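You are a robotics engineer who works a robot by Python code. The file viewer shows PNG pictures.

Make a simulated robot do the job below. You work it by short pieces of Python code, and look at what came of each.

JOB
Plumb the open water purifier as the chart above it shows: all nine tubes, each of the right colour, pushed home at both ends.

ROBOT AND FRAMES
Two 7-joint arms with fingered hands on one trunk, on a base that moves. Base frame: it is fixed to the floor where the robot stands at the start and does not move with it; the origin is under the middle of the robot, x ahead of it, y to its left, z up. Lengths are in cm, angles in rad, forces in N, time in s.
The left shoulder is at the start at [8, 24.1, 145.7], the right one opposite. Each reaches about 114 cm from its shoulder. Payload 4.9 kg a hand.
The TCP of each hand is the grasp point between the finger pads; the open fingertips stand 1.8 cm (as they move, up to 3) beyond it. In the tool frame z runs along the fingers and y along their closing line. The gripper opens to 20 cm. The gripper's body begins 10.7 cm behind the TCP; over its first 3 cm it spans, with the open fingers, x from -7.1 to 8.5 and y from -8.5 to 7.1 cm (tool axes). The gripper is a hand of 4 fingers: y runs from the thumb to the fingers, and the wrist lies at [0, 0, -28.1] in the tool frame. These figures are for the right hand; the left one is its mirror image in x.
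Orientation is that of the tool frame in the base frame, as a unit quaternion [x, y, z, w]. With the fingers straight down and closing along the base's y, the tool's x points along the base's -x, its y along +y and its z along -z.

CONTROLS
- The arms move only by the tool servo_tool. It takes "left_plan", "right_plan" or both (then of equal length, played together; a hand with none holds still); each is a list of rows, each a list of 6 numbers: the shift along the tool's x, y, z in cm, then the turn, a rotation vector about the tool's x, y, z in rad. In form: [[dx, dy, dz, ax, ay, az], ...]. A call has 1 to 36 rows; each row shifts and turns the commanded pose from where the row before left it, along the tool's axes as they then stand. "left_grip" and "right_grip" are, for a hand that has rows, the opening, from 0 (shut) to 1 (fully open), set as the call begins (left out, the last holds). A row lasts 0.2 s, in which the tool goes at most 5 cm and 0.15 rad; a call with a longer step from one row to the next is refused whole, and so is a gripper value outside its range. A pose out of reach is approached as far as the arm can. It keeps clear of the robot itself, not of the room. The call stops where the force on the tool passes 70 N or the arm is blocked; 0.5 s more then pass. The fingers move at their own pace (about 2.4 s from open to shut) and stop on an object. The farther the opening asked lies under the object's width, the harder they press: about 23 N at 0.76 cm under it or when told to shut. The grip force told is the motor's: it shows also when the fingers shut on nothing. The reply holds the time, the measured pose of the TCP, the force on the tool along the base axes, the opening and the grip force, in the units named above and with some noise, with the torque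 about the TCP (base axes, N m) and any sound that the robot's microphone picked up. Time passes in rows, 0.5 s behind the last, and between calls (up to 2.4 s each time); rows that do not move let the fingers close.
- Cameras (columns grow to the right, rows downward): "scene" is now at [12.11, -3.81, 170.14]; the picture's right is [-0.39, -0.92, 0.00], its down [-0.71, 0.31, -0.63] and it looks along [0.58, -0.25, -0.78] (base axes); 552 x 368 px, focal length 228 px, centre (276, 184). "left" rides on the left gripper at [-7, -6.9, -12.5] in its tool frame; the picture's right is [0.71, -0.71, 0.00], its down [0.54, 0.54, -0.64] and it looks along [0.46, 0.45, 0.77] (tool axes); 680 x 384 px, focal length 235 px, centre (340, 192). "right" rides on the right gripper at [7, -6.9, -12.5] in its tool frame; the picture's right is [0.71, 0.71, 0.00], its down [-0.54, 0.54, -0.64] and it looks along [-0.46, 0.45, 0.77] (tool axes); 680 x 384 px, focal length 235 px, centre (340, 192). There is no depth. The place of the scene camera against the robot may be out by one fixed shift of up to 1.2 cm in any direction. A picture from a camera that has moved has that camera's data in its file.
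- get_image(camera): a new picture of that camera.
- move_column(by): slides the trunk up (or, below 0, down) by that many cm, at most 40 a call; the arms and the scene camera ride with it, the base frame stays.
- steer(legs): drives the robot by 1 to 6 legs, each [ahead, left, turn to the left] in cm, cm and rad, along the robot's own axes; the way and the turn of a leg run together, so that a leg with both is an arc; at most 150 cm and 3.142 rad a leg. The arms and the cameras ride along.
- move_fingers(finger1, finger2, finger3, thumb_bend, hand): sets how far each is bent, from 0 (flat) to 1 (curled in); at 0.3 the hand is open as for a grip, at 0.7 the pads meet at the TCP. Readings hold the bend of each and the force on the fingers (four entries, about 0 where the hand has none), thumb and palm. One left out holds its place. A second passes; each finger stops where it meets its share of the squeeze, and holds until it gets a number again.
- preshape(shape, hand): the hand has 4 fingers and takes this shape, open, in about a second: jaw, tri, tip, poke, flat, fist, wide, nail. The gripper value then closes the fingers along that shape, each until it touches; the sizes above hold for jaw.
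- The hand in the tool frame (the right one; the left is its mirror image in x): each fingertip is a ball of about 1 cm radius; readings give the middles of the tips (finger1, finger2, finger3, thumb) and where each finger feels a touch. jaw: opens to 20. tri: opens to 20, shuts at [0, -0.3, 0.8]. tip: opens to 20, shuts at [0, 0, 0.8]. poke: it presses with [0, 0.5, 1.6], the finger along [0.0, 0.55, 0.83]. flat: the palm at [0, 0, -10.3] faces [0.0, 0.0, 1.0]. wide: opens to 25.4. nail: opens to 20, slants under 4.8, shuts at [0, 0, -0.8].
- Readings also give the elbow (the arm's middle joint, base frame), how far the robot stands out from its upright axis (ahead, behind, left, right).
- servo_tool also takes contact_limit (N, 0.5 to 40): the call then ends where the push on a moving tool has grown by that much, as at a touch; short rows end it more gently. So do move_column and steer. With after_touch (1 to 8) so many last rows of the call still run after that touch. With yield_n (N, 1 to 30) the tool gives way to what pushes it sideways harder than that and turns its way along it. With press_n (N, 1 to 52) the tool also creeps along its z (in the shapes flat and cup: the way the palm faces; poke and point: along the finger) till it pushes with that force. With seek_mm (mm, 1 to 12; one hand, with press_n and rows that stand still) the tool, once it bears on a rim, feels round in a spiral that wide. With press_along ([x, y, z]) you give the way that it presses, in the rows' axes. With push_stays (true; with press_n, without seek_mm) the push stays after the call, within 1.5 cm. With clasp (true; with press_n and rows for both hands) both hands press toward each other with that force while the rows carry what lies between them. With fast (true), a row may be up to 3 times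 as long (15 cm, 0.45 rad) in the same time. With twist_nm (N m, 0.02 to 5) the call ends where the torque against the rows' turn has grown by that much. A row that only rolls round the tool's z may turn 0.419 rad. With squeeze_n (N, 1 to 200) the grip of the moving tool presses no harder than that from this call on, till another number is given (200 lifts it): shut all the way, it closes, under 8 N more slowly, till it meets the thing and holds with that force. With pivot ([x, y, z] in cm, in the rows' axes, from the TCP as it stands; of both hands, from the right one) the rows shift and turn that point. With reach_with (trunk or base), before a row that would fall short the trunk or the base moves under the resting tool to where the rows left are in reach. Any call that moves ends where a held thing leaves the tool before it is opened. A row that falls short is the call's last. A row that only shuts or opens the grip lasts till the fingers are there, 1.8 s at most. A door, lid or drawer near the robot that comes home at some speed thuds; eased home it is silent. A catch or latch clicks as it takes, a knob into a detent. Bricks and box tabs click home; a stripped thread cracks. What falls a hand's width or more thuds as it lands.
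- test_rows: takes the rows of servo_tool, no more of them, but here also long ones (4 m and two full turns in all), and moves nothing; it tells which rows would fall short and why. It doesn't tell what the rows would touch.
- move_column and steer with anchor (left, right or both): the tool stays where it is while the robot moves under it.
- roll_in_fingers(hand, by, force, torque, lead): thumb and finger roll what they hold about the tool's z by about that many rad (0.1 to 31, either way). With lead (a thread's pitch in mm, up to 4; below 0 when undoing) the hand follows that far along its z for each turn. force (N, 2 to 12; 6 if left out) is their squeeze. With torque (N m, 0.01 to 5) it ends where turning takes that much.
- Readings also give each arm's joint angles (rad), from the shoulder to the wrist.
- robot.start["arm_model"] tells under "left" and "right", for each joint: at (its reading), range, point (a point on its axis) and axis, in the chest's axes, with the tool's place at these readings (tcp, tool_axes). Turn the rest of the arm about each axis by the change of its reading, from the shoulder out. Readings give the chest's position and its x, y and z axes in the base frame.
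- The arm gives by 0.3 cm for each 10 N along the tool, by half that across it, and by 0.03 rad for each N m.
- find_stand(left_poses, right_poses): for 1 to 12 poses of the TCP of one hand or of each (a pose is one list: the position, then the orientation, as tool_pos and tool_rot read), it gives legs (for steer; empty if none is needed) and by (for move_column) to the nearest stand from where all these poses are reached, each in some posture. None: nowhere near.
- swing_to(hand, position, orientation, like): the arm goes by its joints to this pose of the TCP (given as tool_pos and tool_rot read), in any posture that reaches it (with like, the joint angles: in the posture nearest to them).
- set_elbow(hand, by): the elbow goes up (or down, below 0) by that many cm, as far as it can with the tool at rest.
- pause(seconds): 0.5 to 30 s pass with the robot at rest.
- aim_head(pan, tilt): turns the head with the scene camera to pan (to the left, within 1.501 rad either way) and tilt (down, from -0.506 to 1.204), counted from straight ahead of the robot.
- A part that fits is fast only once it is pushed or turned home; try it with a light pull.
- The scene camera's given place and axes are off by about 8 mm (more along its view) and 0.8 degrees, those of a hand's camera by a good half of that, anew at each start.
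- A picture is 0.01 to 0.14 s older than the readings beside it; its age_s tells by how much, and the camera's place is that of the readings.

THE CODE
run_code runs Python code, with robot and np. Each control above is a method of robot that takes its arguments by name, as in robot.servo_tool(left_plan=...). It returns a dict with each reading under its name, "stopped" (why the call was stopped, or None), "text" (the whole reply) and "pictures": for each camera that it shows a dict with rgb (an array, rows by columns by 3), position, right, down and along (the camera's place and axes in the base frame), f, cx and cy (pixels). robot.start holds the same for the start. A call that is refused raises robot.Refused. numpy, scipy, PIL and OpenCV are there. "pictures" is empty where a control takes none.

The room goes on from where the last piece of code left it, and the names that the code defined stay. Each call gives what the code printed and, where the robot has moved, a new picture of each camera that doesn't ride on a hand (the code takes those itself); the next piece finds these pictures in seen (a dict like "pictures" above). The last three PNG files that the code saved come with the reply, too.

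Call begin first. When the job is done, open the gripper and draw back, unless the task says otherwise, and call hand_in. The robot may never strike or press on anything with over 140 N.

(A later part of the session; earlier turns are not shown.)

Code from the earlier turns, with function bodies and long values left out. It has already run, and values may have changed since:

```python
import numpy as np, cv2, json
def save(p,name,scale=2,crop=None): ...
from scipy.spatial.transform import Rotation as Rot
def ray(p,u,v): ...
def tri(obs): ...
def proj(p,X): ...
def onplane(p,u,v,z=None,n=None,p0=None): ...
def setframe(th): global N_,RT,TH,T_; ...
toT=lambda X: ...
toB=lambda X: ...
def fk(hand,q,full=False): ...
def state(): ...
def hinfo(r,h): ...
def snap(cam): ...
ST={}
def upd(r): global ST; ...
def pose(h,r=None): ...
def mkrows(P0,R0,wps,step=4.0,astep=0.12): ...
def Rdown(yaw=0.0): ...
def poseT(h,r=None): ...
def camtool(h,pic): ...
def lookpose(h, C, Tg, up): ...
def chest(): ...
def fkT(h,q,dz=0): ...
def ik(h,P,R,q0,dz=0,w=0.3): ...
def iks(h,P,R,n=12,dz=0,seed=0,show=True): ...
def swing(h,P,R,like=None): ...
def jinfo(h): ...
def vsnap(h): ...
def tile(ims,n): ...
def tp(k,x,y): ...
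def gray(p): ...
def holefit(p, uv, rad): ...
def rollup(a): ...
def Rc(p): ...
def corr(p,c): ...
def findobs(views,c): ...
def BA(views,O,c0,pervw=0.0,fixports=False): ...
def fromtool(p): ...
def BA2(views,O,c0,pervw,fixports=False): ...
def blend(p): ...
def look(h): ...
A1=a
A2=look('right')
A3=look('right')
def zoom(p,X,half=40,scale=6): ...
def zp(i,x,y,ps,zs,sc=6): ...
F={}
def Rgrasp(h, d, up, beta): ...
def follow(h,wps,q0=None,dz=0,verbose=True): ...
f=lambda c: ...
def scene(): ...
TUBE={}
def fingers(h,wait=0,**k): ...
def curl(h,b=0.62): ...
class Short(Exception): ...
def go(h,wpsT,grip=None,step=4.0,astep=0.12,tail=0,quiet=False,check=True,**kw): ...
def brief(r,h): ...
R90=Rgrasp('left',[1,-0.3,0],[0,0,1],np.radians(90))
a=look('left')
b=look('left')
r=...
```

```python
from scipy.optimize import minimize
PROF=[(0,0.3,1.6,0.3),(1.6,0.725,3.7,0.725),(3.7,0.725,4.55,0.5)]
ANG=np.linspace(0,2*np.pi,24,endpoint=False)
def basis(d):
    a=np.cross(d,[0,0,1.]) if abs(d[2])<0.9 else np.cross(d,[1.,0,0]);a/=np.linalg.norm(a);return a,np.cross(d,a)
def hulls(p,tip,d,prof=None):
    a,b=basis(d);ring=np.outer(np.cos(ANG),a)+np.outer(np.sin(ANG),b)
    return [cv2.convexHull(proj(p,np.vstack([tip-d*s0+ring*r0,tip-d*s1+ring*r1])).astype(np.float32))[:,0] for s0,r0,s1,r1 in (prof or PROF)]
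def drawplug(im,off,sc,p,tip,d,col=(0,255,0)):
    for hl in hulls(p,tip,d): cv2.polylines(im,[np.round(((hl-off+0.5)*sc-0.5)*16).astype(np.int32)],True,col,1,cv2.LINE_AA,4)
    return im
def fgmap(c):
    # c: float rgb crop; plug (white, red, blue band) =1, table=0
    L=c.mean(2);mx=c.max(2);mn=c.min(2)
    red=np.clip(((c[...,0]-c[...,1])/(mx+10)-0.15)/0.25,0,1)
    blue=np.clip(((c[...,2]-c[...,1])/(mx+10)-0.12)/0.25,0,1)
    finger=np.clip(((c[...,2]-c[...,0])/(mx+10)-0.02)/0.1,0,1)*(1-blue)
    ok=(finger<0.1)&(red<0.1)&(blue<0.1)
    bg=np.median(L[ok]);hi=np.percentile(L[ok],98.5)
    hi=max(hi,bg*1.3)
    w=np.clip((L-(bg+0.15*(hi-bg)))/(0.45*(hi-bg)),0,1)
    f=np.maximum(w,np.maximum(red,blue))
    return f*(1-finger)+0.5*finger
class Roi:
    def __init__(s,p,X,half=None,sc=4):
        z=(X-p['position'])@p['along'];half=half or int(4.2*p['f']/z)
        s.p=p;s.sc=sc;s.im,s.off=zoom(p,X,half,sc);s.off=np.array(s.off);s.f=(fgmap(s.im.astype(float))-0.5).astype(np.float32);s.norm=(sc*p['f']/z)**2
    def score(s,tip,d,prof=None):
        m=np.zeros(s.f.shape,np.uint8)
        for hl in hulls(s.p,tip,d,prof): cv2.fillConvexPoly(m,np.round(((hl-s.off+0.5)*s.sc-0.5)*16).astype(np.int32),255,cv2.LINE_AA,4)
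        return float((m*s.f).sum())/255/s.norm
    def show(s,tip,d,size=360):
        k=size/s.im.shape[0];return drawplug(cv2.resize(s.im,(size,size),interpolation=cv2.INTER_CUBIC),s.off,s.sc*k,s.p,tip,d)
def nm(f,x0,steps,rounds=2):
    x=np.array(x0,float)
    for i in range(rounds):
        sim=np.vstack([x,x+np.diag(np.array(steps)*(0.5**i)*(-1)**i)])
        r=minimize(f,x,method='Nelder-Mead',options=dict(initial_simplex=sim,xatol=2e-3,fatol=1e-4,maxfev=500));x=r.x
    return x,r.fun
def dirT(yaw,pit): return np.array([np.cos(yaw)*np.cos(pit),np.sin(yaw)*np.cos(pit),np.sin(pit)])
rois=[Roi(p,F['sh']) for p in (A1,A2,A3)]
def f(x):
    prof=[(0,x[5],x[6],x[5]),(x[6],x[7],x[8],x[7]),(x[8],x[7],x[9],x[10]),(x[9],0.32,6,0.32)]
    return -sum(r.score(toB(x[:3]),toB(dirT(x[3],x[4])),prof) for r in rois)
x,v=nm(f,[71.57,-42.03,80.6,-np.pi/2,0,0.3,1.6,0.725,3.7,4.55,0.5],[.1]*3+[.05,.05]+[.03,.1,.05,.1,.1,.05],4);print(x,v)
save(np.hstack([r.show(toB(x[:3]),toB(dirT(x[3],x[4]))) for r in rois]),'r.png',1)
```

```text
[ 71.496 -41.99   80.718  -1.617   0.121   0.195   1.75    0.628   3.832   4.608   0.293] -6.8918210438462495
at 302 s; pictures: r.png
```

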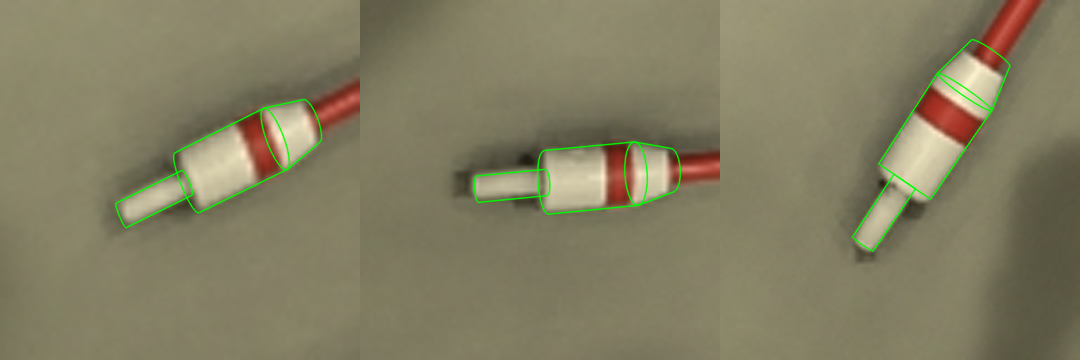

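```python
PROF=[(0,0.27,1.6,0.27),(1.6,0.68,3.6,0.68),(3.6,0.68,4.45,0.48)]
go('left',[([72,40,100],None)],quiet=True)
go('left',([60,48,108],Rgrasp('left',[1,-0.3,0],[0,0,1],np.radians(80))));jinfo('left')
fingers('right',finger3=0.45,wait=3);fingers('right',finger1=0.45,finger2=0.55,thumb_bend=0.55,wait=3)
fingers('right',finger3=1.0,wait=3);r=fingers('right',finger1=1.0,wait=3)
r=fingers('right',finger2=0.62,thumb_bend=0.605,wait=1);hinfo(r,'right')
PM=np.array([0,0,0.6])
RSK=Rot.from_rotvec([-np.radians(8),0,0]).as_matrix()
def gpose(h,C,d,up,beta):
    # tool pose that puts the pinch middle at C with the tip-to-tip line square to d and up
    R=Rgrasp(h,d,up,beta)@RSK
    return np.array(C,float)-R@PM,R
BE=np.radians(46)
tipT=TUBE['B2'][0];d=TUBE['B2'][0]-TUBE['B2'][1];d/=np.linalg.norm(d)
P,R=gpose('right',tipT-2.9*d+[0,0,6],d,[0,0,1],BE)
print(R@np.array([0,3.44,0.49]))
follow('right',[([58,-40,104],Rgrasp('right',d,[0,0,1],np.radians(75))),(P+[0,-5,8],R),(P,R)])
go('right',[([58,-40,104],Rgrasp('right',d,[0,0,1],np.radians(75))),(P+[0,-5,8],R),(P,R)]);jinfo('right')
a=look('right');save(a,'r.png',1.5)
```

```text
left t 305.6 posT [ 59.99  48.   108.12] F [ 0.7  0.1 -0.4] w 2.93 ff [0.0, 0.1, 0.0, 0.0, 0.1, 0.0] stop None
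left [1.511, 1.765, -1.696, 1.396, -1.281, 1.319, -2.014] elbow [ 14.4  39.6 138.8] chest [  0.4 -28.1 130.7]
fingers 3.1 [0.86, 0.62, 1.0, 0.6] [[-0.81, 0.01, -2.95], [-0.03, 2.91, 0.81], [2.72, -0.02, -6.05], [0.01, -3.01, 0.31]]
[ 3.474 -0.057 -0.005]
[ 58. -40. 104.] [ 0.9   1.55 -1.55  2.09  1.66 -1.35  1.21] 0.0 [ 39. -84. 130.]
[54. -2. 95.] [ 0.36  1.09 -1.59  1.97  0.93 -0.98  1.7 ] 0.0 [ 46. -62. 110.]
[54.  3. 87.] [ 0.25  0.96 -1.61  1.8   0.82 -0.9   1.64] 0.0 [ 44. -57. 105.]
right t 330.8 posT [53.93  3.31 87.07] F [-0.4 -0.3  0.8] w 3.11 ff [0.0, 0.0, 0.1, 0.0, 0.1, 0.0] stop None
right [0.258, 0.951, -1.597, 1.817, 0.806, -0.922, 1.642] elbow [ 44.4 -57.5 104.9] chest [  0.5 -27.7 130.8]
at 331 s; pictures: scene, r.png
```

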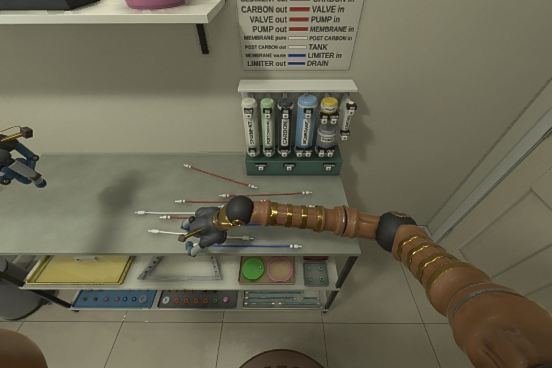

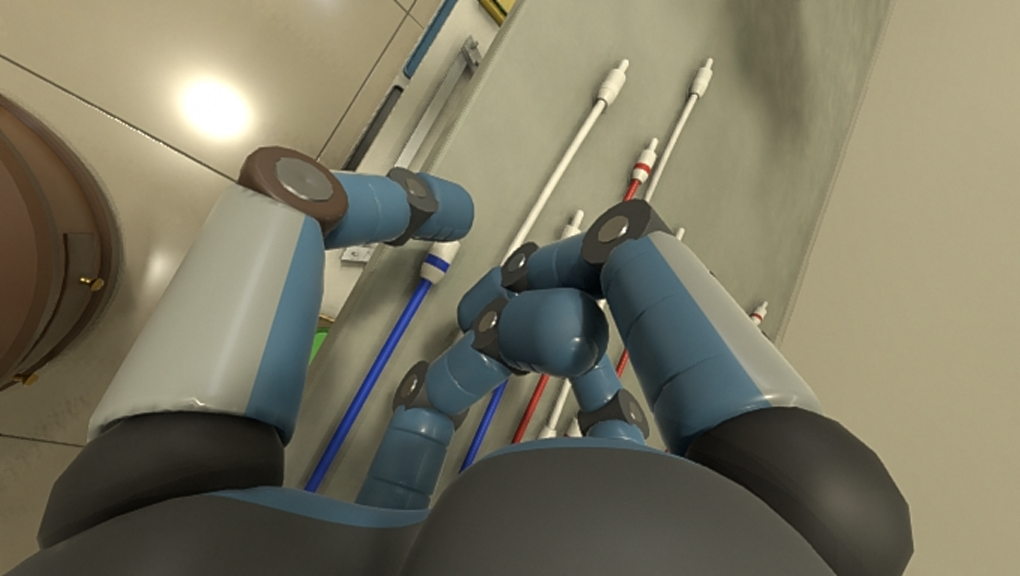

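```python
ZP=80.62
def fit_table(ps,tip0,d0,search=1.0):
    rois=[Roi(p,toB(tip0-2.2*d0),half=int(5*p['f']/((toB(tip0)-p['position'])@p['along']))) for p in ps]
    yaw0=np.arctan2(d0[1],d0[0])
    def un(x):
        dd=dirT(x[2],0);return np.array([x[0],x[1],ZP])+2.2*dd,dd
    def f(x):
        t,dd=un(x);return -sum(r.score(toB(t),toB(dd)) for r in rois)
    c0=tip0-2.2*d0
    best=min(([c0[0]+i,c0[1]+j,yaw0] for i in np.linspace(-search,search,7) for j in np.linspace(-search,search,7)),key=f)
    x,v=nm(f,best,[.15,.15,.08]);t,dd=un(x)
    return t,dd,-v/len(ps),[r.show(toB(t),toB(dd)) for r in rois]
go('right',gpose('right',tipT-7*d+[0,0,3.5],d,[0,0,1],BE),quiet=True)
a=look('right')
t1,d1,sc,ims=fit_table([a],tipT,d);print(t1,d1,sc)
go('right',gpose('right',t1-3.0*d1+[0,0,2.2],d1,[0,0,1],BE),quiet=True)
b=look('right')
im,off=zoom(b,toB(t1-2.2*d1),60,3);drawplug(im,np.array(off),3,b,toB(t1),toB(d1))
save(np.hstack(ims+[im]),'r.png',1)
```

```text
[53.978  6.156 80.62 ] [0.027 1.    0.   ] 1.4328625317204229
at 334 s; pictures: scene, r.png
```

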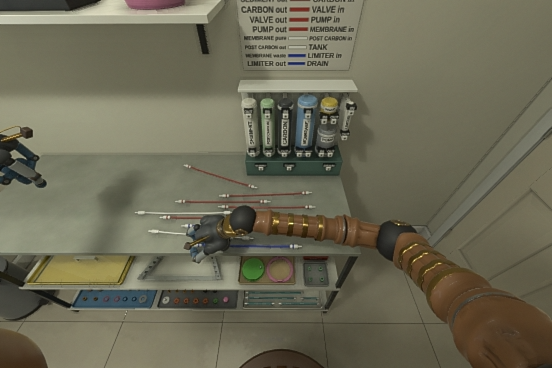

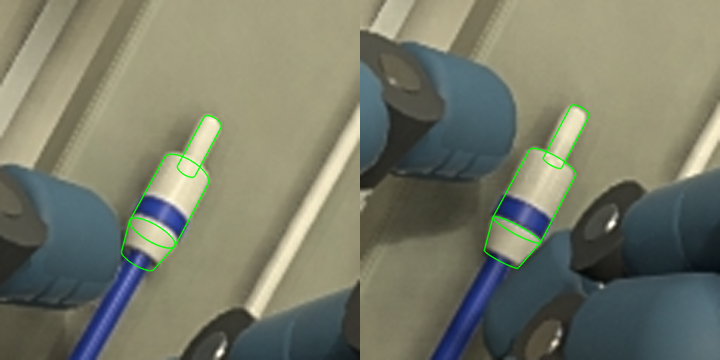

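```python
def tipsT(h,r=None):
    r=r or ST;P,R=poseT(h,r);return np.array([P+R@t for t in np.array(r[h+'_fingertips'])])
def brief(r,h):
    P,R=pose(h,r)
    print(h,'t',r['t'],'posT',toT(P).round(2),'F',toT(r[h+'_wrist_force']).round(1),'ff',r[h+'_finger forces'],'STOP' if r['stopped'] else '')
    for ln in r['text'].split('\n'):
        if not (ln.startswith(('t:','left_','right_','trunk travel','robot x','stands out','chest ','head pan')) or 'allow a turn' in ln): print('   >',ln[:200])
C=t1-2.9*d1
r=go('right',gpose('right',C+[0,0,0.1],d1,[0,0,1],BE),step=0.12,contact_limit=2)
print(tipsT('right'))
r=fingers('right',finger2=0.72,thumb_bend=0.70);brief(r,'right');hinfo(r,'right')
r=upd(robot.pause(seconds=1));brief(r,'right');hinfo(r,'right');print(r.get('right_touch'),r['right_finger_force']);print(tipsT('right'))
b=look('right')
im,off=zoom(b,toB(t1-2.2*d1),60,5);drawplug(im,np.array(off),5,b,toB(t1),toB(d1))
save(im,'r.png',1)
```

```text
right t 337.7 posT [53.66  2.75 81.59] F [-0.9 -0.   0.1] ff [0.0, 0.0, 0.0, 0.1, 0.1, 0.0] STOP
   > stopped in row 14 (right hand): the force on the tool changed by as much as was asked; the commanded pose now lies on the row's line, as far along as the tool got
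[[53.232  0.099 83.129]
 [56.602  2.938 81.257]
 [52.745  0.577 87.789]
 [51.008  3.147 81.262]]
right t 339.0 posT [53.67  2.74 81.63] F [ 0.1 -0.1  1.4] ff [0.0, 1.5, 0.0, 0.0, 0.0, 0.0] 
fingers 1.03 [0.86, 0.65, 1.0, 0.78] [[-0.88, 0.07, -3.05], [0.12, 1.75, 1.12], [2.69, -0.01, -6.16], [-0.01, 0.84, -0.73]]
right t 340.1 posT [54.1   2.41 82.7 ] F [ 4.2 -5.  20.4] ff [0.0, 0.0, 0.0, 0.1, 20.5, 0.0] 
fingers 1.93 [0.86, 0.69, 1.0, 0.7] [[-0.88, 0.07, -3.05], [-0.01, 1.24, 0.89], [2.69, -0.01, -6.16], [-0.01, -0.49, 0.31]]
[None, None, None, [-0.56, -0.46, 1.12]] 10.6
[[53.669 -0.327 84.243]
 [55.466  2.87  82.194]
 [53.146  0.082 88.931]
 [53.666  2.681 82.423]]
at 341 s; pictures: scene, r.png
```

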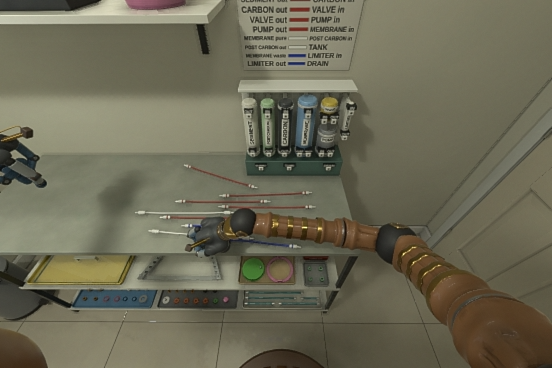

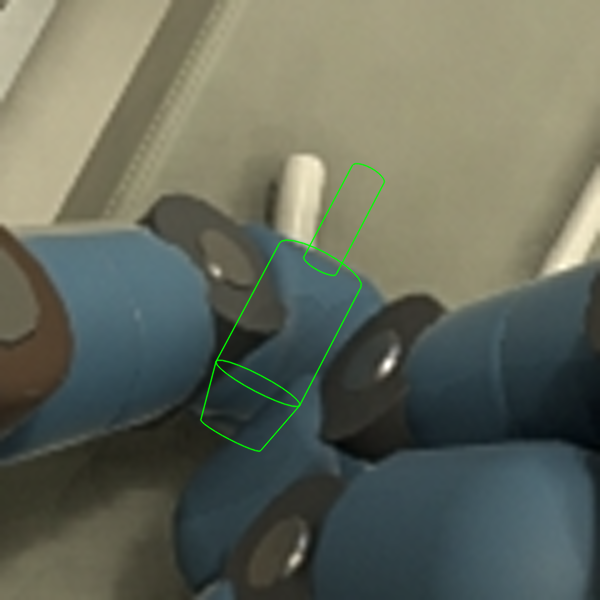

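```python
P,R=poseT('right')
r=go('right',(P+[0,0,3],R),step=1)
r=fingers('right',finger2=0.62,thumb_bend=0.605);hinfo(r,'right')
r=upd(robot.pause(seconds=1));hinfo(r,'right')
def ptips(h):
    t=np.array(ST[h+'_fingertips']);print(ST[h+'_bend'],'f2',t[1,1:],'th',t[3,1:],ST[h+'_finger forces'],toT(ST[h+'_wrist_force']).round(1))
print('big step');r=fingers('right',finger2=0.68,thumb_bend=0.665);ptips('right')
upd(robot.pause(seconds=0.5));ptips('right');upd(robot.pause(seconds=1));ptips('right')
r=fingers('right',finger2=0.62,thumb_bend=0.605,wait=1);ptips('right')
print('small steps')
for b in (0.635,0.65,0.665,0.68,0.695,0.71):
    r=fingers('right',finger2=b,thumb_bend=b-0.015);ptips('right')
upd(robot.pause(seconds=1));ptips('right')
r=fingers('right',finger2=0.62,thumb_bend=0.605,wait=1);ptips('right')
```

```text
right t 342.5 posT [53.7   2.76 82.28] F [ 1.5 -0.7  4.2] ff [0.0, 0.0, 0.1, 0.1, 8.4, 0.0] STOP
   > stopped in row 2 (right hand): the held thing left the tool; the commanded pose is now the measured one
right [0.283, 0.885, -1.639, 1.765, 0.756, -0.867, 1.604] elbow [ 42.1 -57.7 102.1] chest [  0.4 -27.7 130.8]
Traceback (most recent call last):
  File "code38", line 3, in <module>
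    r=go('right',(P+[0,0,3],R),step=1)
  File "code31", line 19, in go
    if check and (short or (r['stopped'] and not kw)): jinfo(h);raise Short(r['stopped'] or 'short')
                                                                ^^^^^^^^^^^^^^^^^^^^^^^^^^^^^^^^^^^^
Short: stopped in row 2 (right hand): the held thing left the tool; the commanded pose is now the measured one
at 343 s; pictures: scene
```

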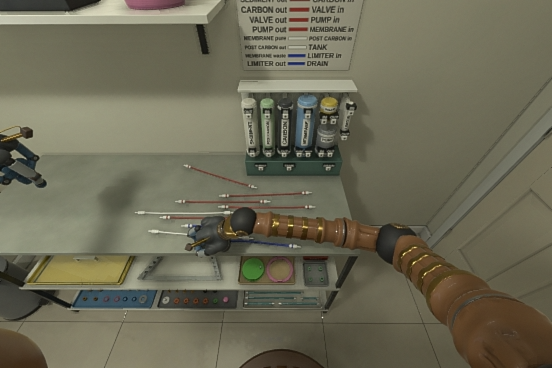

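```python
P,R=poseT('right')
r=go('right',(P+[0,0,3],R),step=1,check=False)
if r['stopped']: r=go('right',(P+[0,0,3],R),step=1,check=False)
r=fingers('right',finger2=0.62,thumb_bend=0.605);hinfo(r,'right')
r=upd(robot.pause(seconds=1));hinfo(r,'right')
def ptips(h):
    t=np.array(ST[h+'_fingertips']);print(ST[h+'_bend'],'f2',t[1,1:],'th',t[3,1:],ST[h+'_finger forces'],toT(ST[h+'_wrist_force']).round(1))
print('big step');r=fingers('right',finger2=0.68,thumb_bend=0.665);ptips('right')
upd(robot.pause(seconds=0.5));ptips('right');upd(robot.pause(seconds=1));ptips('right')
r=fingers('right',finger2=0.62,thumb_bend=0.605,wait=1);ptips('right')
print('small steps')
for b in (0.635,0.65,0.665,0.68,0.695,0.71):
    r=fingers('right',finger2=b,thumb_bend=b-0.015);ptips('right')
upd(robot.pause(seconds=1));ptips('right')
r=fingers('right',finger2=0.62,thumb_bend=0.605,wait=1);ptips('right')
b=look('right');save(b['rgb'][60:300,180:500],'r.png',2.5)
```

```text
right t 344.6 posT [53.79  2.58 85.13] F [ 0.9  0.5 -0.2] ff [0.1, 0.0, 0.0, 0.0, 0.0, 0.0] 
fingers 3.7 [0.86, 0.62, 1.0, 0.61] [[-0.88, 0.07, -3.05], [0.03, 2.78, 0.98], [2.69, -0.01, -6.16], [0.03, -3.39, 0.8]]
fingers 3.2 [0.86, 0.62, 1.0, 0.61] [[-0.88, 0.07, -3.05], [0.05, 2.93, 0.73], [2.69, -0.01, -6.16], [-0.04, -2.99, 0.54]]
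big step
[0.86, 0.68, 1.0, 0.67] f2 [1.58 0.77] th [-1.5  0.4] [0.0, 0.0, 0.0, 0.0, 0.0, 0.0] [-0.5  0.1  0.4]
[0.86, 0.68, 1.0, 0.67] f2 [1.43 0.79] th [-1.5  0.4] [0.0, 0.0, 0.1, 0.1, 0.0, 0.0] [-0.5  0.3 -0.3]
[0.86, 0.68, 1.0, 0.67] f2 [1.43 0.79] th [-1.5  0.4] [0.0, 0.0, 0.0, 0.0, 0.0, 0.0] [ 0.3 -0.9  0.4]
[0.86, 0.62, 1.0, 0.61] f2 [3.   0.83] th [-2.86  0.38] [0.0, 0.1, 0.0, 0.0, 0.1, 0.0] [0.7 0.2 0.3]
small steps
[0.86, 0.63, 1.0, 0.63] f2 [2.73 0.82] th [-2.64  0.53] [0.0, 0.0, 0.1, 0.0, 0.1, 0.0] [-0.1 -0.1  0.3]
[0.86, 0.65, 1.0, 0.64] f2 [2.19 0.79] th [-2.26  0.37] [0.0, 0.1, 0.0, 0.1, 0.0, 0.0] [0.  0.6 0.7]
[0.86, 0.66, 1.0, 0.66] f2 [1.98 0.77] th [-1.82  0.41] [0.0, 0.0, 0.0, 0.0, 0.0, 0.1] [0.9 0.8 0.2]
[0.86, 0.68, 1.0, 0.67] f2 [1.51 0.7 ] th [-1.52  0.39] [0.0, 0.0, 0.1, 0.1, 0.0, 0.1] [-1.2  0.4 -0.1]
[0.86, 0.69, 1.0, 0.69] f2 [1.2  0.81] th [-1.01  0.44] [0.0, 0.1, 0.0, 0.1, 0.0, 0.0] [-0.1  0.1  0.2]
[0.86, 0.7, 1.0, 0.7] f2 [0.96 0.74] th [-0.79  0.53] [0.1, 0.1, 0.0, 0.1, 0.0, 0.1] [0.5 0.6 0.5]
[0.86, 0.7, 1.0, 0.7] f2 [0.96 0.74] th [-0.79  0.53] [0.1, 0.2, 0.0, 0.0, 0.1, 0.1] [-0.2 -0.8 -0.1]
[0.86, 0.62, 1.0, 0.61] f2 [2.97 0.84] th [-2.93  0.39] [0.1, 0.1, 0.0, 0.1, 0.0, 0.1] [-0.4 -0.1 -0.1]
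at 361 s; pictures: scene, r.png
```

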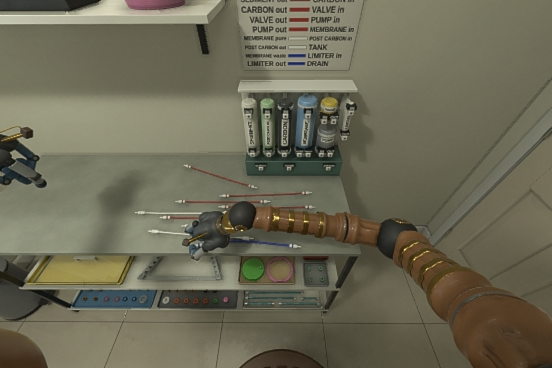

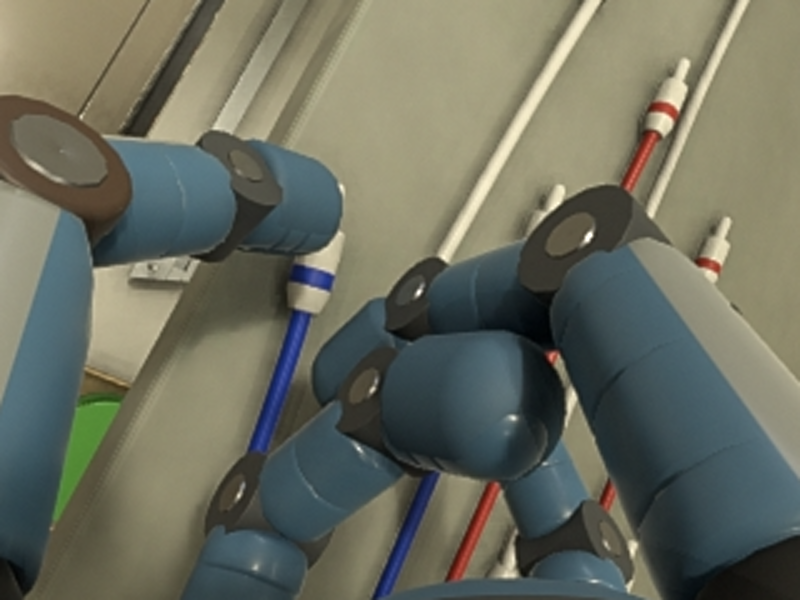

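```python
def locate(h,tip0,d0,be=None,search=1.0,back=7,up=3.5):
    be=be or BE
    go(h,gpose(h,tip0-back*d0+[0,0,up],d0,[0,0,1],be),quiet=True)
    a=look(h);t,dd,sc,ims=fit_table([a],tip0,d0,search);print('plug',t.round(2),dd.round(3),'score',round(sc,2))
    return t,dd,ims[0]
upd(robot.servo_tool(right_plan=[[0]*6],squeeze_n=6));hinfo(ST,'right')
t1,d1,im0=locate('right',t1+[-0.6,0,0],d1)
C=t1-2.8*d1
go('right',gpose('right',C+[0,0,2],d1,[0,0,1],BE),quiet=True)
fingers('right',finger2=0.635,thumb_bend=0.62)
r=go('right',gpose('right',C+[0,0,0.1],d1,[0,0,1],BE),step=0.12,contact_limit=2)
print(tipsT('right')[[1,3]],C)
ims=[im0,zoom(look('right'),toB(C),45,4)[0]]
for b in (0.65,0.66,0.67,0.68):
    r=fingers('right',finger2=b,thumb_bend=b-0.015);ptips('right');print('    ',r.get('right_touch'))
    ims.append(zoom(snap('right'),toB(C),45,4)[0])
save(tile(ims,3),'r.png',1)
```

```text
fingers 2.9 [0.86, 0.62, 1.0, 0.61] [[-0.9, -0.05, -2.94], [-0.01, 2.97, 0.84], [2.73, 0.03, -6.05], [0.04, -2.8, 0.33]]
plug [53.07  5.92 80.62] [-0.214  0.977  0.   ] score 1.23
right t 369.9 posT [53.63  2.86 81.38] F [ 0.4  0.9 -0.4] ff [0.1, 1.1, 0.1, 0.0, 0.0, 0.0] STOP
   > stopped in row 16 (right hand): the force on the tool changed by as much as was asked; the commanded pose now lies on the row's line, as far along as the tool got
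[[56.154  3.815 81.163]
 [51.684  2.222 81.478]] [53.67   3.182 80.62 ]
[0.86, 0.64, 1.0, 0.64] f2 [2.55 0.72] th [-1.72 -0.66] [0.0, 2.7, 0.1, 0.0, 0.1, 0.0] [ 1.2 -0.2  2.7]
     [None, [-0.51, 2.36, 2.03], None, None]
[0.86, 0.64, 1.0, 0.65] f2 [2.5  0.91] th [-1.46 -0.54] [0.1, 2.6, 0.0, 0.0, 0.0, 0.0] [ 1.2 -1.3  2.8]
     [None, [-0.55, 2.18, 2.02], None, None]
[0.86, 0.65, 1.0, 0.65] f2 [2.18 0.94] th [-1.08 -0.82] [0.1, 3.2, 0.0, 0.1, 0.0, 0.1] [ 0.3 -0.4  2.7]
     [None, [-0.51, 2.13, 1.96], None, None]
[0.86, 0.65, 1.0, 0.67] f2 [2.18 0.94] th [-1.03 -0.63] [0.1, 2.7, 0.0, 0.1, 0.0, 0.0] [ 0.6 -1.   2.9]
     [None, [-0.55, 2.02, 2.0], None, None]
at 376 s; pictures: scene, r.png
```

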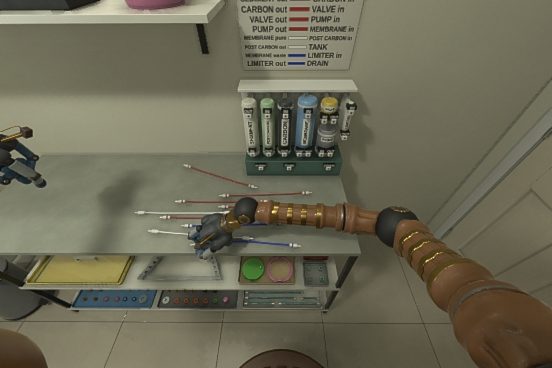

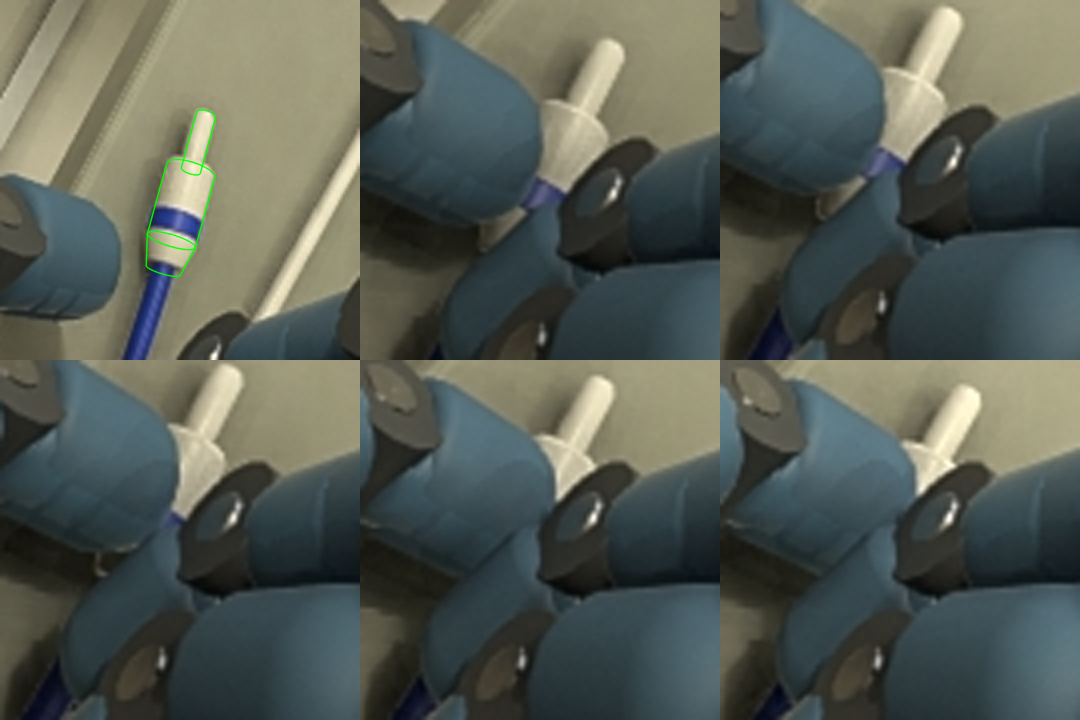

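```python
def nudge(h,dT,**kw):
    P,R=pose(h);v=R.T@toB(dT);n=max(1,int(np.ceil(np.linalg.norm(v)/kw.pop('step',1.0))))
    r=upd(robot.servo_tool(**{h+'_plan':[[*map(float,v/n),0,0,0]]*n},**kw))
    if r['stopped']: brief(r,h)
    return r
r=fingers('right',finger2=0.635,thumb_bend=0.62);ptips('right')
nudge('right',[0,0,0.2]);ptips('right');print(tipsT('right')[[1,3]])
r=fingers('right',finger2=0.635,thumb_bend=0.62,wait=1);ptips('right');print(tipsT('right')[[1,3]])
ims=[zoom(look('right'),toB(C),45,4)[0]]
for b in (0.65,0.66,0.67,0.68,0.69):
    r=fingers('right',finger2=b,thumb_bend=b-0.015);ptips('right');print('    ',r.get('right_touch'),tipsT('right')[[1,3],2])
    ims.append(zoom(snap('right'),toB(C),45,4)[0])
save(tile(ims,3),'r.png',1)
```

```text
[0.86, 0.64, 1.0, 0.64] f2 [2.55 0.83] th [-1.84 -0.39] [0.0, 1.6, 0.0, 0.1, 0.0, 0.0] [ 0.  -0.1  1.6]
[0.86, 0.63, 1.0, 0.63] f2 [2.63 0.89] th [-2.18 -0.18] [0.0, 0.0, 0.0, 0.0, 0.0, 0.0] [ 0.6 -0.2  0. ]
[[56.23   3.799 81.245]
 [51.471  2.568 81.604]]
[0.86, 0.63, 1.0, 0.63] f2 [2.73 0.89] th [-2.09 -0.6 ] [0.0, 0.0, 0.0, 0.1, 0.0, 0.0] [ 0.4 -0.2  0.2]
[[56.315  3.824 81.249]
 [51.563  2.241 81.855]]
[0.86, 0.65, 1.0, 0.64] f2 [2.13 0.96] th [-1.78 -0.64] [0.0, 0.0, 0.1, 0.0, 0.0, 0.1] [-0.1 -0.7 -0.7]
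     None [81.16  81.935]
[0.86, 0.66, 1.0, 0.64] f2 [1.98 0.95] th [-1.26 -0.76] [0.0, 0.0, 0.0, 0.1, 0.0, 0.0] [ 0.6 -0.4  0.2]
     None [81.19  82.096]
[0.86, 0.67, 1.0, 0.66] f2 [1.79 0.83] th [-1.28 -0.5 ] [0.0, 0.2, 0.0, 0.0, 0.1, 0.0] [ 0.2 -0.1  0.6]
     None [81.212 81.816]
[0.86, 0.67, 1.0, 0.65] f2 [1.72 0.89] th [-0.83 -0.56] [0.0, 1.2, 0.0, 0.0, 2.5, 0.0] [-0.3  0.1  2.6]
     [None, [-0.25, 0.92, 1.0], None, [-0.62, -0.18, 0.28]] [81.248 82.066]
[0.86, 0.66, 1.0, 0.67] f2 [1.74 0.97] th [-0.75 -0.57] [0.0, 3.3, 0.0, 0.1, 1.5, 0.0] [0.4 0.6 2.1]
     [None, [-0.4, 1.23, 1.4], None, [-0.56, 0.08, 0.37]] [81.294 82.092]
at 386 s; pictures: scene, r.png
```

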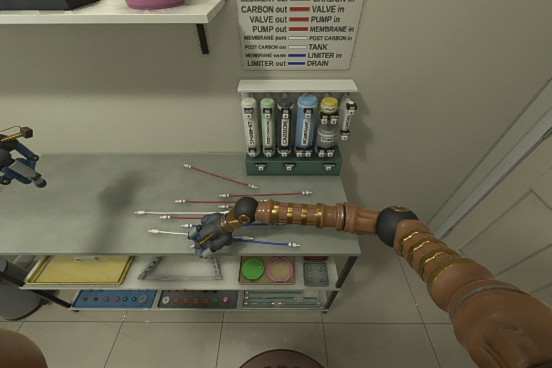

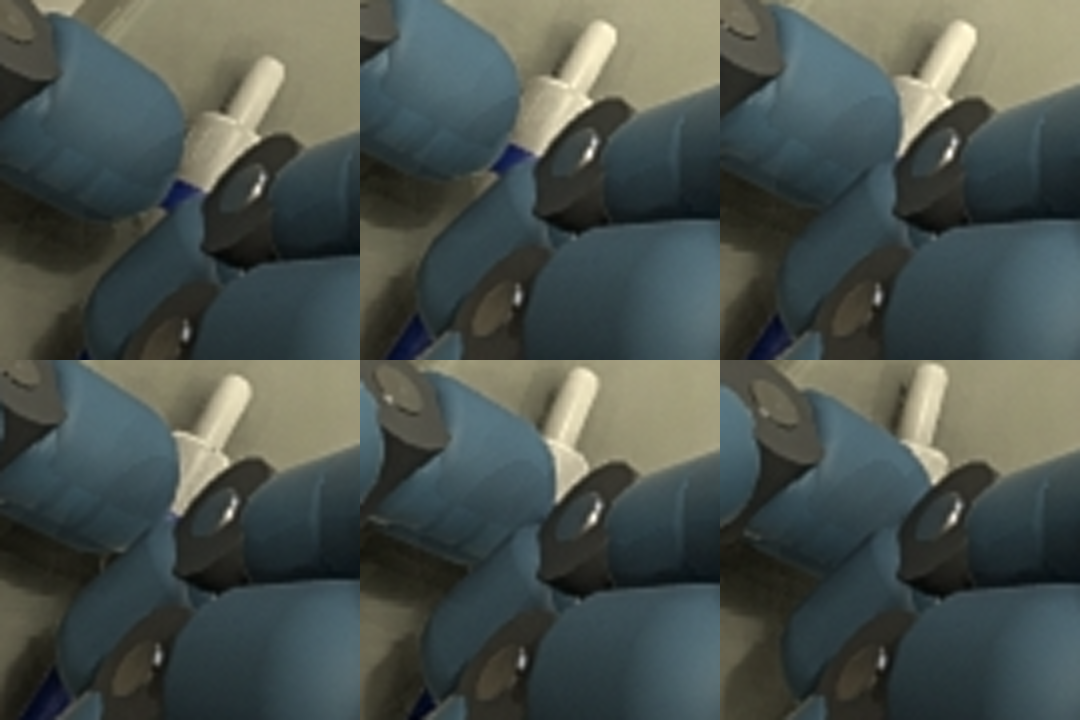

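```python
r=fingers('right',finger2=0.62,thumb_bend=0.6);ptips('right')
P,R=poseT('right')
go('right',[(P+[0,0,4],R),(P+[0,-12,20],R)],check=False);ptips('right')
fingers('right',finger1=0.45,finger2=0.45,thumb_bend=0.45,wait=2.5);fingers('right',finger3=0.45,wait=3)
fingers('right',finger2=1.0,wait=3);fingers('right',thumb_bend=1.0,wait=3)
r=fingers('right',finger1=0.62,finger3=0.62,wait=1);hinfo(r,'right')
def Rg(d,up,beta):
    d=np.array(d,float);d/=np.linalg.norm(d);u=np.array(up,float);u-=d*(u@d);u/=np.linalg.norm(u)
    z=np.cos(beta)*d-np.sin(beta)*u;y=-(np.sin(beta)*d+np.cos(beta)*u)
    return np.stack([np.cross(y,z),y,z],1)
PM=np.array([0,0,0.8])
def gpose(h,C,d,up,beta):
    R=Rg(d,up,beta);return np.array(C,float)-R@PM,R
BE=np.radians(50)
P,R=gpose('right',[58,-12,103],[0,1,0],[0,0,1],BE)
q,e=ik('right',P,R,[0.4,1.2,-1.6,2.0,-2.2,1.0,0.1]);print(q,e)
swing('right',P,R,q)
```

```text
[0.86, 0.66, 1.0, 0.65] f2 [2.01 0.91] th [-1.7  -0.29] [0.1, 0.9, 0.0, 0.1, 0.0, 0.0] [-0.4  0.2  1.4]
right t 389.2 posT [ 53.52  -9.15 101.7 ] F [-0.1 -0.3  0.8] ff [0.0, 0.0, 0.0, 0.0, 0.0, 0.1] 
[0.86, 0.62, 1.0, 0.6] f2 [2.8  0.94] th [-2.64 -0.24] [0.0, 0.0, 0.0, 0.0, 0.0, 0.1] [-0.1 -0.3  0.8]
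fingers 4.68 [0.5, 0.95, 0.5, 0.68] [[5.7, 0.0, 1.1], [0.01, -1.81, -4.66], [-5.86, 0.13, 1.1], [-0.07, 0.54, -0.93]]
[ 0.528  1.234 -1.442  1.963 -1.705  1.122 -0.203] 0.0036789004285355353
right t 414.5 posT [ 58.05 -12.46 103.59] F [-0.5 -0.   0.4] ff [0.0, 0.1, 0.1, 0.0, 0.0, 0.0] 
[0.527, 1.253, -1.454, 1.977, -1.702, 1.11, -0.185] [ 46.998 -70.164 116.87 ]
at 414 s; pictures: scene
```

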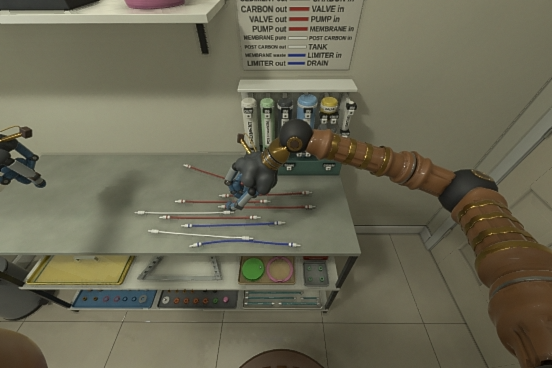

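```python
def ptips(h):
    t=np.array(ST[h+'_fingertips']);print(ST[h+'_bend'],'f1',t[0],'f3',t[2],'th',t[3,1:],ST[h+'_finger forces'],toT(ST[h+'_wrist_force']).round(1))
upd(robot.pause(seconds=3));ptips('right');hinfo(ST,'right')
fingers('right',finger1=0.63,finger3=0.63,wait=1);ptips('right')
t1,d1,im0=locate('right',t1+[-0.4,0,0],d1,search=1.5)
C=t1-2.8*d1
go('right',gpose('right',C+[0,0,2],d1,[0,0,1],BE),quiet=True)
b=look('right');im,off=zoom(b,toB(C),60,3);drawplug(im,np.array(off),3,b,toB(t1),toB(d1))
save(np.hstack([im0,im]),'r.png',1)
```

```text
[0.62, 0.99, 0.62, 0.81] f1 [ 2.97 -0.05  0.81] f3 [-2.97  0.    0.86] th [ 1.74 -1.93] [0.0, 0.0, 0.0, 0.0, 0.0, 0.0] [ 1.1 -0.4 -0.6]
fingers 2.95 [0.62, 0.99, 0.62, 0.81] [[2.97, -0.05, 0.81], [0.04, -2.21, -5.52], [-2.97, 0.0, 0.86], [-0.03, 1.74, -1.93]]
[0.63, 0.99, 0.63, 0.82] f1 [ 2.8  -0.03  0.75] f3 [-2.8  -0.02  0.88] th [ 1.83 -2.03] [0.1, 0.0, 0.0, 0.0, 0.0, 0.1] [-0.4 -0.6 -0.2]
plug [53.06  6.02 80.62] [-0.255  0.967  0.   ] score 1.02
at 423 s; pictures: scene, r.png
```

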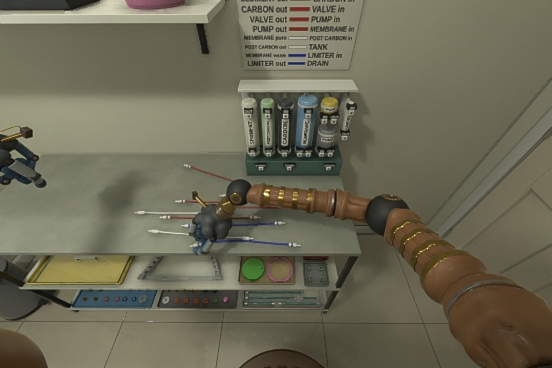

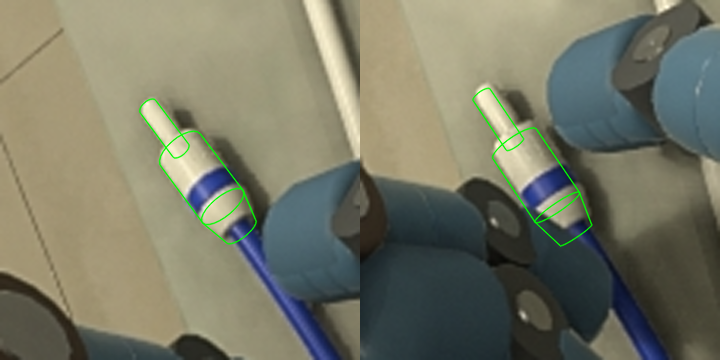

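```python
t1,d1,sc,_=fit_table([b],t1,d1,0.3);print(t1,d1,sc);C=t1-2.8*d1
r=go('right',gpose('right',C+[0,0,0.1],d1,[0,0,1],BE),step=0.12,contact_limit=2)
ptips('right');print(tipsT('right')[[0,2]],C)
ims=[zoom(look('right'),toB(C),45,4)[0]]
for bb in (0.65,0.665,0.68,0.695,0.71):
    r=fingers('right',finger1=bb,finger3=bb);ptips('right');print('    ',r.get('right_touch'),tipsT('right')[[0,2],2])
    ims.append(zoom(snap('right'),toB(C),45,4)[0])
save(tile(ims,3),'r.png',1)
```

```text
[53.138  6.103 80.62 ] [-0.197  0.98   0.   ] 0.561821626559808
right t 427.1 posT [53.93  2.84 81.77] F [-0.2 -0.6  1.4] ff [1.3, 0.0, 0.0, 0.0, 0.0, 0.1] STOP
   > stopped in row 15 (right hand): the force on the tool changed by as much as was asked; the commanded pose now lies on the row's line, as far along as the tool got
[0.63, 1.0, 0.63, 0.85] f1 [2.8  0.06 0.78] f3 [-2.73 -0.06  0.72] th [ 1.77 -1.95] [1.3, 0.0, 0.0, 0.0, 0.0, 0.1] [-0.2 -0.6  1.4]
[[56.56   3.886 81.112]
 [51.145  2.766 81.285]] [53.691  3.358 80.62 ]
[0.65, 1.0, 0.65, 0.84] f1 [2.28 0.02 0.8 ] f3 [-2.22  0.02  0.81] th [ 1.79 -1.98] [1.0, 0.1, 0.1, 0.0, 0.0, 0.1] [ 0.9 -0.3  1. ]
     [[2.09, 0.59, 2.0], None, None, None] [81.306 81.322]
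[0.67, 1.0, 0.66, 0.84] f1 [1.95 0.   0.89] f3 [-1.94  0.    0.77] th [ 1.84 -2.08] [0.1, 0.1, 0.1, 0.0, 0.0, 0.1] [-0.2 -0.1  0.1]
     None [81.215 81.337]
[0.68, 1.0, 0.67, 0.86] f1 [1.47 0.03 0.81] f3 [-1.63  0.06  0.92] th [ 1.88 -1.98] [0.5, 0.0, 0.4, 0.0, 0.0, 0.0] [-0.5  0.1  0.4]
     [[1.01, 0.51, 1.61], None, [-1.29, 0.51, 1.81], None] [81.272 81.193]
[0.68, 1.0, 0.68, 0.86] f1 [1.35 0.04 1.  ] f3 [-1.37 -0.04  0.9 ] th [ 1.88 -1.98] [3.3, 0.0, 3.0, 0.0, 0.0, 0.0] [-0.2  0.7  3.7]
     [[0.83, 0.24, 1.38], None, [-0.92, 0.31, 1.42], None] [81.182 81.331]
[0.69, 1.0, 0.67, 0.85] f1 [1.23 0.04 0.88] f3 [-1.52 -0.08  1.01] th [ 1.88 -1.98] [2.6, 0.0, 2.9, 0.1, 0.1, 0.0] [1.1 0.2 2.9]
     [[0.51, 0.14, 1.24], None, [-1.1, 0.29, 1.53], None] [81.264 81.264]
at 434 s; pictures: scene, r.png
```

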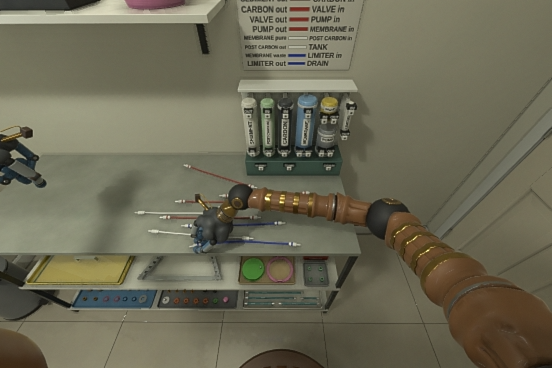

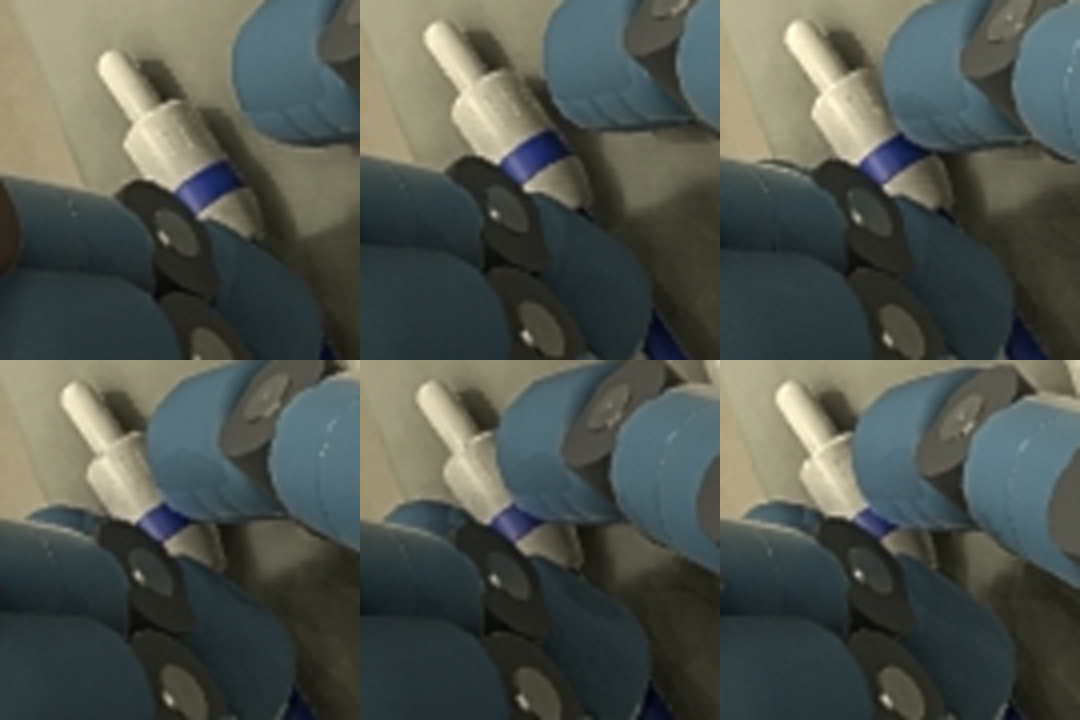

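```python
ims=[]
for dz in (0.5,1.5,4):
    r=nudge('right',[0,0,dz],step=0.3);ptips('right');print('    ',r.get('right_touch'))
    ims.append(zoom(snap('right'),(345,175),45,4)[0])
    if r['stopped']:break
save(tile(ims,3),'r.png',1)
```

```text
[0.69, 1.0, 0.66, 0.86] f1 [1.1  0.08 0.93] f3 [-1.7  0.   1. ] th [ 1.88 -1.98] [1.3, 0.0, 1.3, 0.0, 0.0, 0.1] [-0.4  0.1  0. ]
     [[0.32, 0.23, 1.14], None, [-0.93, 0.23, 1.17], None]
[0.7, 1.0, 0.66, 0.86] f1 [0.94 0.11 0.81] f3 [-1.72  0.05  1.19] th [ 1.99 -2.1 ] [1.5, 0.1, 1.6, 0.0, 0.1, 0.0] [-0.5 -0.1  0.5]
     [[0.33, 0.3, 1.21], None, [-0.97, 0.19, 1.14], None]
[0.7, 1.0, 0.66, 0.86] f1 [0.94 0.11 0.81] f3 [-1.91 -0.02  1.15] th [ 1.99 -2.1 ] [1.5, 0.0, 1.5, 0.0, 0.1, 0.1] [ 0.1 -0.3 -0.1]
     [[0.33, 0.26, 1.23], None, [-1.0, 0.19, 1.22], None]
at 440 s; pictures: scene, r.png
```

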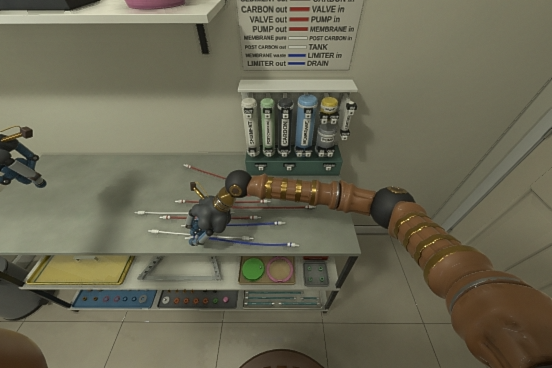

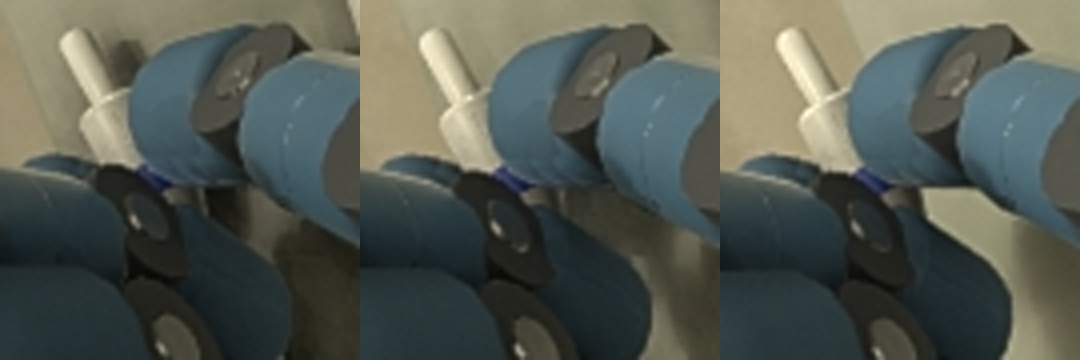

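```python
r=nudge('right',[3,-2,9],step=1);ptips('right');print('    ',r.get('right_touch'))
robot.aim_head(pan=0.2,tilt=0.85)
s=scene();P,R=poseT('right');print(P)
a=look('right')
save(np.hstack([zoom(s,toB(P+[0,-12,-6]),75,4)[0],zoom(a,(345,195),100,3)[0]]),'r.png',1)
```

```text
[0.7, 1.0, 0.66, 0.86] f1 [0.94 0.11 0.81] f3 [-1.91 -0.02  1.15] th [ 1.99 -2.1 ] [1.2, 0.1, 1.3, 0.0, 0.1, 0.1] [-0.6 -0.4  0.4]
     [[0.2, 0.23, 1.22], None, [-0.86, 0.22, 1.27], None]
[56.784  0.882 96.8  ]
at 445 s; pictures: scene, r.png
```

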